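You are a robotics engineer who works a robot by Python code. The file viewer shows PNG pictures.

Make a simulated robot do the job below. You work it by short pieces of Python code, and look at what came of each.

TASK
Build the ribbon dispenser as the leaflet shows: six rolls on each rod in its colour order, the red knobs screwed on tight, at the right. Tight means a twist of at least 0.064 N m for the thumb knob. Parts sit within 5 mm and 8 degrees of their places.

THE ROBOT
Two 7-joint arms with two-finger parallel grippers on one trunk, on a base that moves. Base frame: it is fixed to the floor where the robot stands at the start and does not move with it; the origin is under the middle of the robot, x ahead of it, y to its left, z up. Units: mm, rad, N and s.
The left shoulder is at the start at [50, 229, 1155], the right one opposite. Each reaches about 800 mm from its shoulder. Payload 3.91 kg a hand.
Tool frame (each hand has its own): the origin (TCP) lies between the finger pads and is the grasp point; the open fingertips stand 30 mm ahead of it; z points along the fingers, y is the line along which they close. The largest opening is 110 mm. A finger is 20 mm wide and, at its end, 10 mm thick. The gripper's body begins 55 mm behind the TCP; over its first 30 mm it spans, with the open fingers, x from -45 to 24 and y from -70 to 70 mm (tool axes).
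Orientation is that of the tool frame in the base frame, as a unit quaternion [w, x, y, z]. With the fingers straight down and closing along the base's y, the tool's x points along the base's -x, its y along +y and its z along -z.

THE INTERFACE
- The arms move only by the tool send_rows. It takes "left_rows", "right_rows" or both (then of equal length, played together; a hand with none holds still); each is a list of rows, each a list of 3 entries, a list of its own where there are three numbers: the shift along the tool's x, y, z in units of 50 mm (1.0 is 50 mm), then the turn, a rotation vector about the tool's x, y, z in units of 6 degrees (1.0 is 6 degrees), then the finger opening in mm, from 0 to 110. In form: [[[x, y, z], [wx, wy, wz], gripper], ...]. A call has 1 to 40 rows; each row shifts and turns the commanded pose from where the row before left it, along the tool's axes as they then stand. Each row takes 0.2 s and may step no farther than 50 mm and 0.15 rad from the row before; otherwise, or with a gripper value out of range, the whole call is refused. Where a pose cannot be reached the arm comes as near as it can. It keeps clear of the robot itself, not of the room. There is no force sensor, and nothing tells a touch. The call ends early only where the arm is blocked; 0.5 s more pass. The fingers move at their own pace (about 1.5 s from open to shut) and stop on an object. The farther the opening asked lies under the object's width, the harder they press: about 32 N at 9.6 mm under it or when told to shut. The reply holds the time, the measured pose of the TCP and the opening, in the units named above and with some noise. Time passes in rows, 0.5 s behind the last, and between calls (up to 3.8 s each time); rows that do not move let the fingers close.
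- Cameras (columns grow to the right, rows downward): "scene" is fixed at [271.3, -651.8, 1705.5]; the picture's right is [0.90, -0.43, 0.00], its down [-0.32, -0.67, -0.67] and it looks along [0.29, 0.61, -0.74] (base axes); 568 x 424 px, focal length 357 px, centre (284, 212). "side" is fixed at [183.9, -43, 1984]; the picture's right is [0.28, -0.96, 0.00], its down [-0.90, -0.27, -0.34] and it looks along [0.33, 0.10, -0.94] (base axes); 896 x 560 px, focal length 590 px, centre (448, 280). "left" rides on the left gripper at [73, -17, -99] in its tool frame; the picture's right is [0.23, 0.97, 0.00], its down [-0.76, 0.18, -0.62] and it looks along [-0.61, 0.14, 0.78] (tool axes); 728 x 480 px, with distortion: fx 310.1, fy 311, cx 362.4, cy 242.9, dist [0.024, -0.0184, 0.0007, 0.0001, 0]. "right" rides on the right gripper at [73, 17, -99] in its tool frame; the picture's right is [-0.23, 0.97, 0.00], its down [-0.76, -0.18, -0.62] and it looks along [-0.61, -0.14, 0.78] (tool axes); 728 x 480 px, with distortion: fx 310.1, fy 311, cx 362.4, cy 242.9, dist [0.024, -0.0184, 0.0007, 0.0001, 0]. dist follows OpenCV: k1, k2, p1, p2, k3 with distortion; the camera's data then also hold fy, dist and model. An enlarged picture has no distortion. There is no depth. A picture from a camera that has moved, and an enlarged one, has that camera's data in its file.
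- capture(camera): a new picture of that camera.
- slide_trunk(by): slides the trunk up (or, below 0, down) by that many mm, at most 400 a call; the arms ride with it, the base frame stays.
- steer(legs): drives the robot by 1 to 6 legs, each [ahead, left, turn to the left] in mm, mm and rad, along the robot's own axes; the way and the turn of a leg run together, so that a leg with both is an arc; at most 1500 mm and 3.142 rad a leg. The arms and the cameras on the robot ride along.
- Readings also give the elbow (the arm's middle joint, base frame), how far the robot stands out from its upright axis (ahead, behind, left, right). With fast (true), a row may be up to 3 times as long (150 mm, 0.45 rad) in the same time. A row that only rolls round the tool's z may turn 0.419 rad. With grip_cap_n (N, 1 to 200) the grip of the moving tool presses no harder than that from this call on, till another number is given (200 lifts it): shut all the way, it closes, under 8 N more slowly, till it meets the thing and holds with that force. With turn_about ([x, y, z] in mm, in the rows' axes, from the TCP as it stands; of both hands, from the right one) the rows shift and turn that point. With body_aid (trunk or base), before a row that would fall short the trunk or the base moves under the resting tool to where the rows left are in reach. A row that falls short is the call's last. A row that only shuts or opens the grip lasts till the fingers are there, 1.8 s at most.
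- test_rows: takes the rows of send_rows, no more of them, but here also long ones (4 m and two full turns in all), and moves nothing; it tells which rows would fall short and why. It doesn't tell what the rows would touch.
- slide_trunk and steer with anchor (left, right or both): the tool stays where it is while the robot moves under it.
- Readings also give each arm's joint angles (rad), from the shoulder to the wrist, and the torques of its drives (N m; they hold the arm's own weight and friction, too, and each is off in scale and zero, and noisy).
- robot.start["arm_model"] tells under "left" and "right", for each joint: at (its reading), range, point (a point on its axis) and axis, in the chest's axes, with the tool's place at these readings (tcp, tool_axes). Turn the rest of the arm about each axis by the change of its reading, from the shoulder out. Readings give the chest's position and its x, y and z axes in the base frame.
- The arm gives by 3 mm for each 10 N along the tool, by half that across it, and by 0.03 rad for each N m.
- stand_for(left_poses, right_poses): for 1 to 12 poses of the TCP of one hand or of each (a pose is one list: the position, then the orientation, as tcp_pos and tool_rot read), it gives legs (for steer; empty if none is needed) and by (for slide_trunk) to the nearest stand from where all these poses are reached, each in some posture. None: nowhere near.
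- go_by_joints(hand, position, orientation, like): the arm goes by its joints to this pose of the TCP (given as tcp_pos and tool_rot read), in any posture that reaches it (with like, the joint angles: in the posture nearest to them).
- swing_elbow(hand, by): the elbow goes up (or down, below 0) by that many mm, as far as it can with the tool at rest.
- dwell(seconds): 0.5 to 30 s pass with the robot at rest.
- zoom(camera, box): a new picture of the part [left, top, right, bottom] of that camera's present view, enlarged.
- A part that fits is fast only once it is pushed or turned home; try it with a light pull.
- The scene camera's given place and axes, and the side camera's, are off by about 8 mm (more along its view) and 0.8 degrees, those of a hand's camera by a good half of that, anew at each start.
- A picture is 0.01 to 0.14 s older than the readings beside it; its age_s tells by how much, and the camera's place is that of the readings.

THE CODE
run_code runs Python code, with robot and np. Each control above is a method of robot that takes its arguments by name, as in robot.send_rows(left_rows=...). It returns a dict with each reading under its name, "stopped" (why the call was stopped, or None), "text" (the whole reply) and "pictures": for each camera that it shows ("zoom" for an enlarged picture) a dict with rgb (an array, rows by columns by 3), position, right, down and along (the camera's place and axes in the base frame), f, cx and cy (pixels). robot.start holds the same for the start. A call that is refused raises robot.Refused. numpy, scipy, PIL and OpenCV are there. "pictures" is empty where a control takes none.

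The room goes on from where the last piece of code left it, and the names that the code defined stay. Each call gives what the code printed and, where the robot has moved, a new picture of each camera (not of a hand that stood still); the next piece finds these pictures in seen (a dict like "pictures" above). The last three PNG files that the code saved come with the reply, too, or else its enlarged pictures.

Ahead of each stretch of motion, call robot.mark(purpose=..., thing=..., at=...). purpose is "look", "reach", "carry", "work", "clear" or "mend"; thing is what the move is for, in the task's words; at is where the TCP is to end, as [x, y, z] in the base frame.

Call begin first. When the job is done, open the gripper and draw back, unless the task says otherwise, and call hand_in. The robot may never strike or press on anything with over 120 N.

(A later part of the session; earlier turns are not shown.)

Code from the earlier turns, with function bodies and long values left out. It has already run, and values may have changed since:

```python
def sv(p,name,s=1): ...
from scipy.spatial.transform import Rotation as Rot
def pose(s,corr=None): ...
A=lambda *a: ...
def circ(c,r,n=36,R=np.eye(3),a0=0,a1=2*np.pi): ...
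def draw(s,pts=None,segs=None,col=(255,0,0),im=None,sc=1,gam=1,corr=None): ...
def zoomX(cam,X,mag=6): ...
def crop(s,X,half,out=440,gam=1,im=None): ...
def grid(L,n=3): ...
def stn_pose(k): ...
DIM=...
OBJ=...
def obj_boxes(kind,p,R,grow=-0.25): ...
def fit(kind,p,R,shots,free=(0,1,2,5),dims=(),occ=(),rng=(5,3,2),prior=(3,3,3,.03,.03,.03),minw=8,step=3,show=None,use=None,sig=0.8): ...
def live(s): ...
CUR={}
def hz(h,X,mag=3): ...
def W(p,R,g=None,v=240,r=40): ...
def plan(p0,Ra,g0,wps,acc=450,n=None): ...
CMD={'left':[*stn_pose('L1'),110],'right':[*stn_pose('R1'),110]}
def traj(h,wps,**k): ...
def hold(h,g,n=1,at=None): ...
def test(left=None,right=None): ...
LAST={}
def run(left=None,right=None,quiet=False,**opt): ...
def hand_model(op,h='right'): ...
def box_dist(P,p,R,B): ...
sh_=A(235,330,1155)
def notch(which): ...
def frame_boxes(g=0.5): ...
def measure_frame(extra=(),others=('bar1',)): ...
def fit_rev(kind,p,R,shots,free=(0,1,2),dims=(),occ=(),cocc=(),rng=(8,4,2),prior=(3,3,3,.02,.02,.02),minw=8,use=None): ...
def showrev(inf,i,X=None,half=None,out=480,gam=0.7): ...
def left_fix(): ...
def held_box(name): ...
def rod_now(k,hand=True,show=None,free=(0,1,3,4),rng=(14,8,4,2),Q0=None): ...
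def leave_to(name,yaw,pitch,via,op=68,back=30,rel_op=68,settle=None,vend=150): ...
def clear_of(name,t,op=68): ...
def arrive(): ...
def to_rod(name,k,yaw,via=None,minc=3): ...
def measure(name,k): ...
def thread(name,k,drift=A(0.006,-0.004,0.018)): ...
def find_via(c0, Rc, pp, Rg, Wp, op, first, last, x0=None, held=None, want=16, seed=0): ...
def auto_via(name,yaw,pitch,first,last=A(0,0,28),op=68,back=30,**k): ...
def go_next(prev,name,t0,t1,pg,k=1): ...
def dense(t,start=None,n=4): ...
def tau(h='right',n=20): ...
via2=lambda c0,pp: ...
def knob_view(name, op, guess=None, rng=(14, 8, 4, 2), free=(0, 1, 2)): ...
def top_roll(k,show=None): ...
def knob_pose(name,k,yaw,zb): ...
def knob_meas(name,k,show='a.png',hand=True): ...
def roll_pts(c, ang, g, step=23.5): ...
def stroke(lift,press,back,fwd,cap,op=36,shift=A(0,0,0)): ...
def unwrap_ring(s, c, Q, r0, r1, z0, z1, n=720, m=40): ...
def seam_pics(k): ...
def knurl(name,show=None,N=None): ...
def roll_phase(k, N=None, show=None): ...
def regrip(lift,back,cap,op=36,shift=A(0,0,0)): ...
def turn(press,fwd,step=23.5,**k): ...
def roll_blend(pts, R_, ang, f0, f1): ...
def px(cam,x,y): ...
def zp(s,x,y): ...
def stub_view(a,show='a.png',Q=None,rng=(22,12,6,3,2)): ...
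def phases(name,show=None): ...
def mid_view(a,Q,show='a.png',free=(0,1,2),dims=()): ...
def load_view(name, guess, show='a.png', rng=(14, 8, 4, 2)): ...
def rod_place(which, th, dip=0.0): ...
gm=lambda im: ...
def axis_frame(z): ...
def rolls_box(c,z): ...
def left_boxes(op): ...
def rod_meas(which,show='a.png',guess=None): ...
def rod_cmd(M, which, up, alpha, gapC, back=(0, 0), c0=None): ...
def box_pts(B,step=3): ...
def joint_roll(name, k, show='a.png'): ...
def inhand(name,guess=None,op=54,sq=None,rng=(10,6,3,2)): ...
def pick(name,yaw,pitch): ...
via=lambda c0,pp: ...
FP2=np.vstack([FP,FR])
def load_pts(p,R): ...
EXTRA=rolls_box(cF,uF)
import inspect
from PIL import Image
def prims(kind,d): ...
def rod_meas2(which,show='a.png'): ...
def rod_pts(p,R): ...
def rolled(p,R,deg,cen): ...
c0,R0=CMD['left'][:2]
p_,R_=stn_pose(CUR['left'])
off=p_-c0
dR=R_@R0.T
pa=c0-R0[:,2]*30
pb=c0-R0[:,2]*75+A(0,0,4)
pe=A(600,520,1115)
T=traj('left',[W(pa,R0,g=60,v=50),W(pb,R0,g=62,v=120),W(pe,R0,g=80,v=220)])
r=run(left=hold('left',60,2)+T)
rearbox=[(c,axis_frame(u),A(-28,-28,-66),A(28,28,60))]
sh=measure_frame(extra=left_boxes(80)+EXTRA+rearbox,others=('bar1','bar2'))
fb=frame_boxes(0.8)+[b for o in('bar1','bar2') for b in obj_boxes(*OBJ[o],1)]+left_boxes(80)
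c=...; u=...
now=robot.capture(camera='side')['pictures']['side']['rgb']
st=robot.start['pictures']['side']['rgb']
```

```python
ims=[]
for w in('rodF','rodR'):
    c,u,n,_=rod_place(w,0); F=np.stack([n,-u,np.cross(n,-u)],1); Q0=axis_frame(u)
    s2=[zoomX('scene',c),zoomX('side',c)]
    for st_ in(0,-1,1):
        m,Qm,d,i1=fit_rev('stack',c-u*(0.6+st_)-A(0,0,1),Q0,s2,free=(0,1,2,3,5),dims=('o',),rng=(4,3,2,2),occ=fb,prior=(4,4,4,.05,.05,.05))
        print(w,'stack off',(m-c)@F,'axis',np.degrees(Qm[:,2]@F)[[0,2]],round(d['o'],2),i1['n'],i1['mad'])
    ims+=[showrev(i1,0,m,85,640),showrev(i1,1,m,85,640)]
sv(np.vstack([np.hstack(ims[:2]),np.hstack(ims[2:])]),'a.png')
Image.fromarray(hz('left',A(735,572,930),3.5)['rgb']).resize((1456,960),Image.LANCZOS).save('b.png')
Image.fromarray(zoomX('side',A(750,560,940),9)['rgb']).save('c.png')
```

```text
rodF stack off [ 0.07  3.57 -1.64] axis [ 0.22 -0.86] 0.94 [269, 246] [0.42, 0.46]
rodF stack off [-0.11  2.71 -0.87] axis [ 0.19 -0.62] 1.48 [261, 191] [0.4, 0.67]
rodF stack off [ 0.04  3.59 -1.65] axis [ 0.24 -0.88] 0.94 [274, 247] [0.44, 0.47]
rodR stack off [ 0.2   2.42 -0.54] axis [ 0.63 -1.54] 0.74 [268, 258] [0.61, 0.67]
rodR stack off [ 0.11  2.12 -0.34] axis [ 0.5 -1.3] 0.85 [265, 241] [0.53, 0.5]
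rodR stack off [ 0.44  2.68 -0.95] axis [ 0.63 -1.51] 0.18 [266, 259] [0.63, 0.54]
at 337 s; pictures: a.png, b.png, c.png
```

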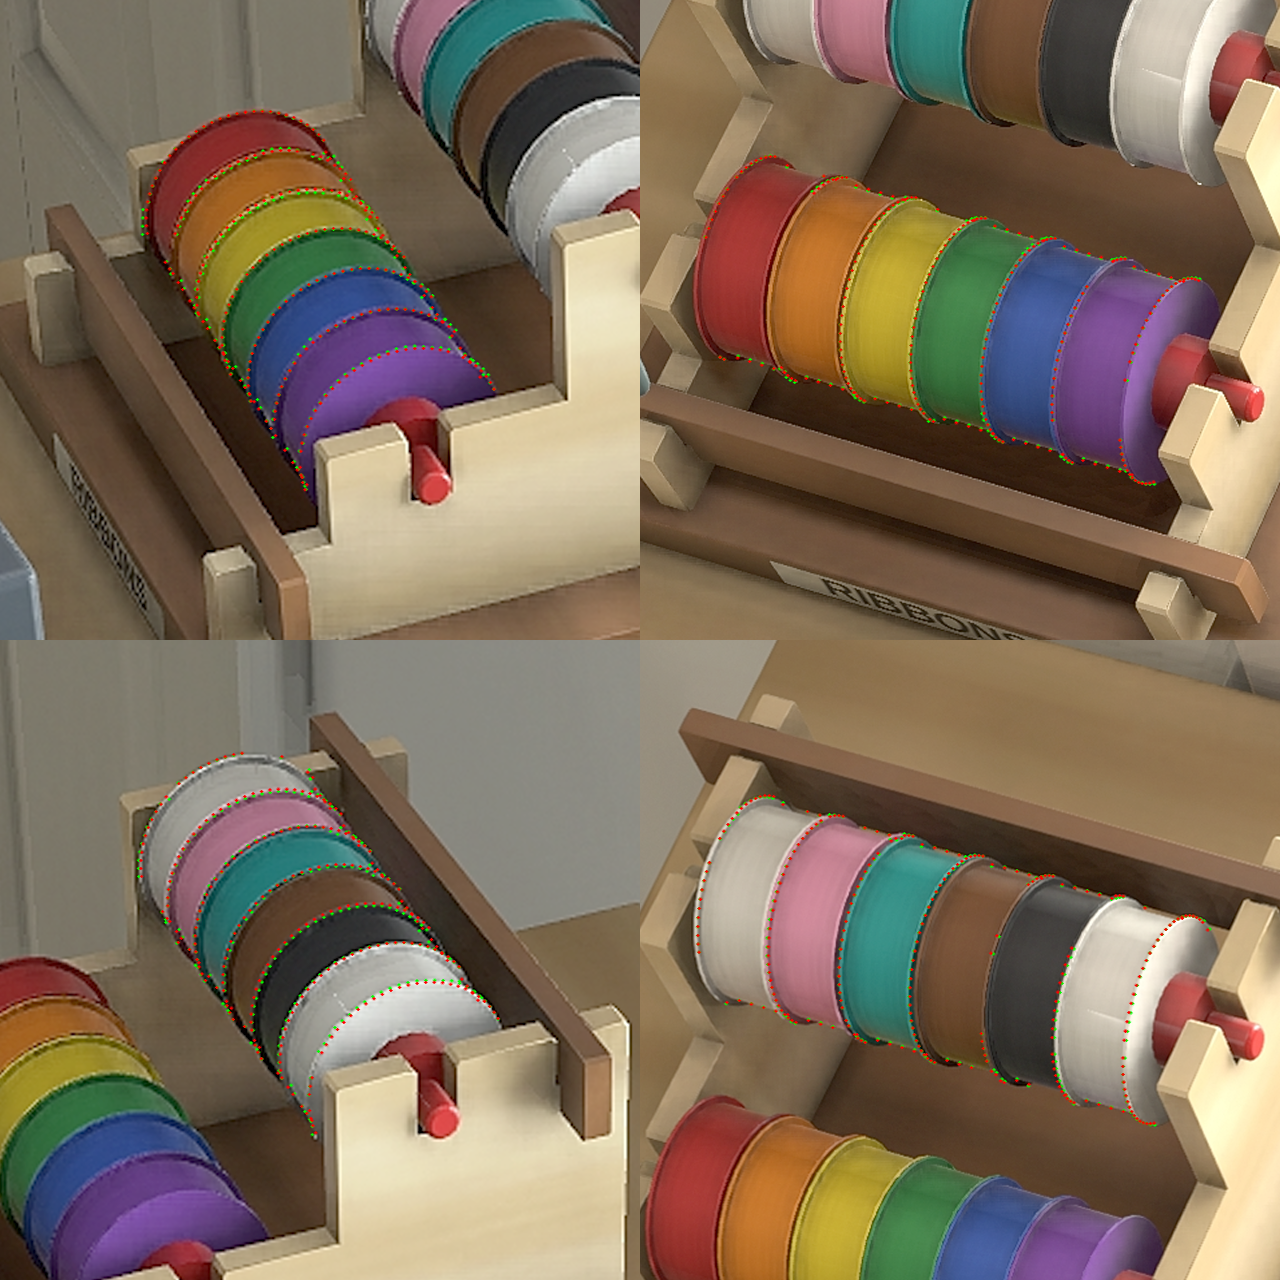

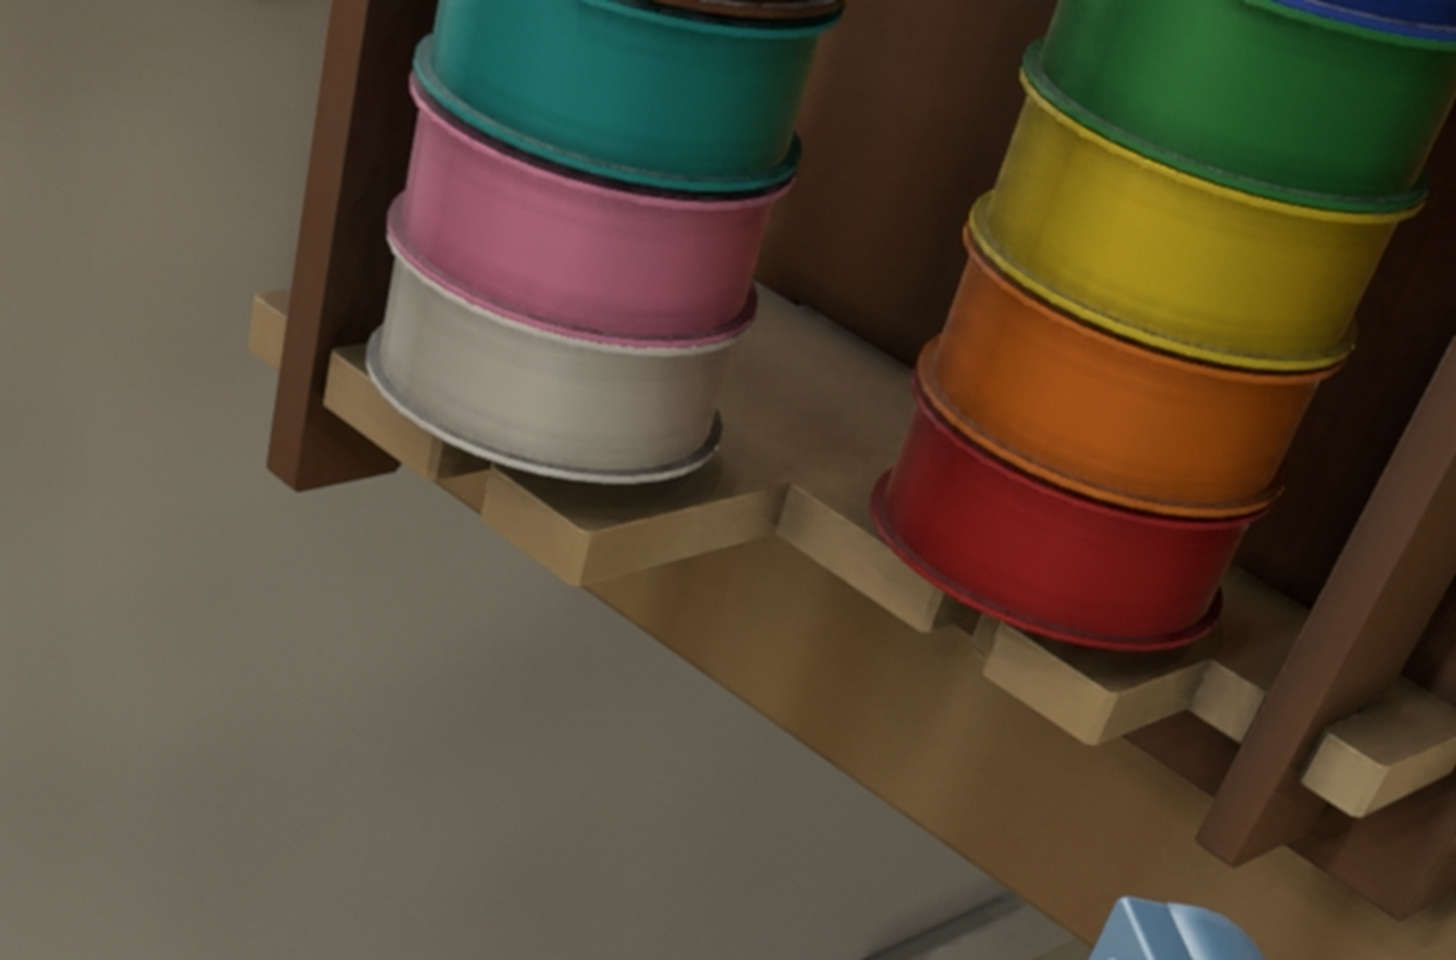

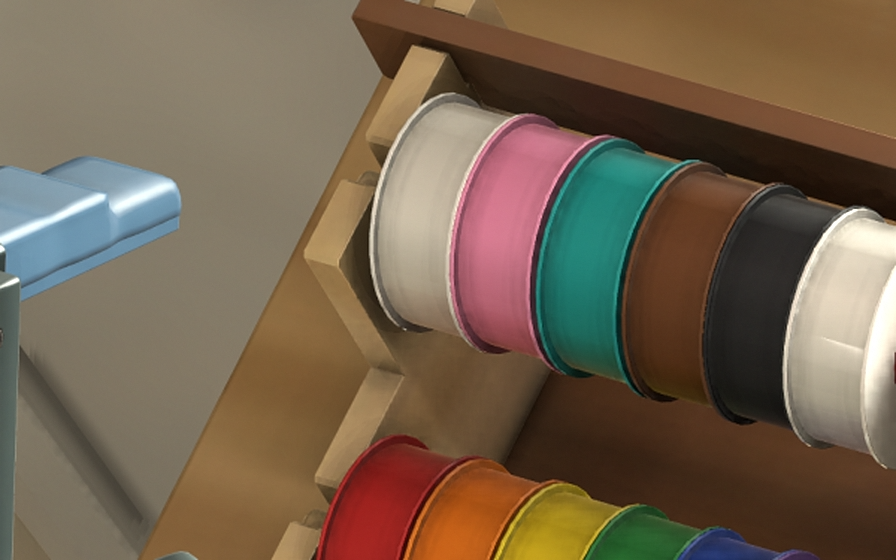

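```python
ims=[]
for w in('rodF','rodR'):
    c,u,n,_=rod_place(w,0); F=np.stack([n,-u,np.cross(n,-u)],1); Q0=axis_frame(u); a,b=notch(w); a=a+A(0,0,4.94)
    col=c-u*68.6; e0=col+u*4.4-A(0,0,0.8)
    s2=[zoomX('scene',e0),zoomX('side',e0),live(hz('left',e0,5))]
    # tie the hand camera to the left panel
    qp,Qp,_,ip=fit(*OBJ['pan1'],[s2[2]],free=(0,2),occ=EXTRA+rearbox+[b_ for o in('bar1','bar2') for b_ in obj_boxes(*OBJ[o],1)],rng=(20,10,5,3))
    s2[2]=dict(s2[2]); s2[2]['p']=s2[2]['p']-(qp-OBJ['pan1'][1])
    e,Qe,_,ie=fit_rev('end',e0,Q0,s2,free=(0,1,2),occ=fb,rng=(5,3,2,2),prior=(3,3,3,.01,.01,.01))
    print(w,'first roll from its seated place',(e-e0)@F,ie['n'],ie['mad'],'cam shift',qp-OBJ['pan1'][1],ip['n'],ip['mad'])
    P=circ((0,0,0),4.94,28)[0]@Q0.T+col-u*14.1
    s=s2[1]; cr=crop(s,a,18*s['f']/abs((a-pose(s)[1])@pose(s)[0][:,2]),480,0.7)
    ims+=[draw(cr,pts=P),showrev(ie,0,e,40),showrev(ie,2,e,40)]
sv(grid(ims),'a.png')
```

```text
rodF first roll from its seated place [ 0.24  0.53 -1.15] [41, 23, 33] [0.12, 0.47, 0.15] cam shift [-2.67  0.    1.45] [97] [0.54]
rodR first roll from its seated place [ 0.02 -0.56 -0.28] [39, 47, 34] [0.43, 0.18, 0.26] cam shift [-3.78  0.    1.32] [69] [0.33]
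at 337 s; pictures: a.png
```

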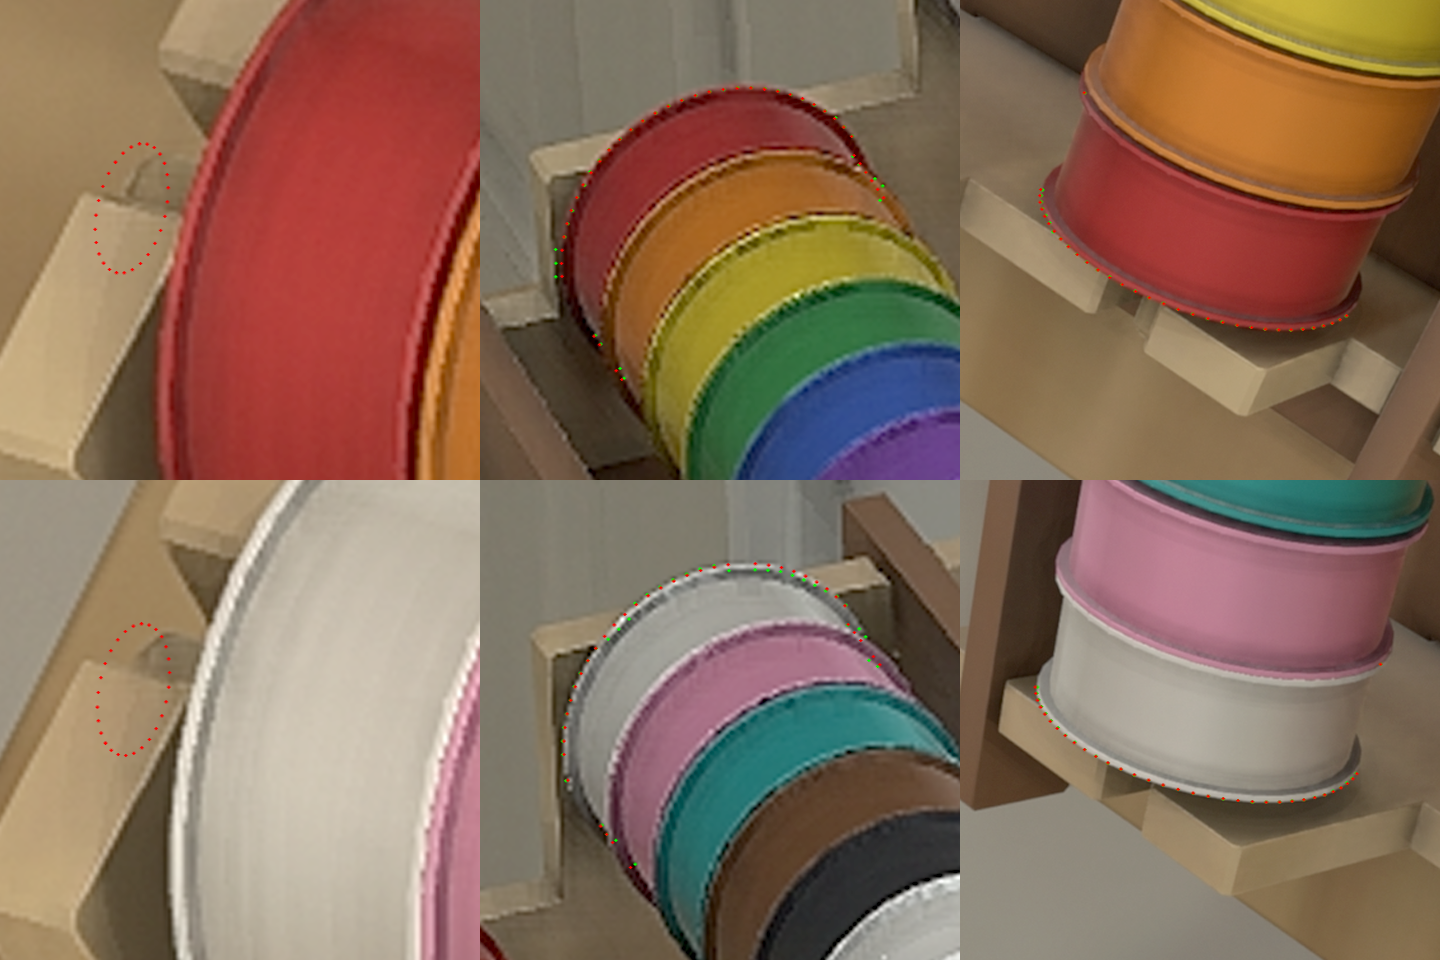

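Request:
hand_in()

```text
Handed in.
```

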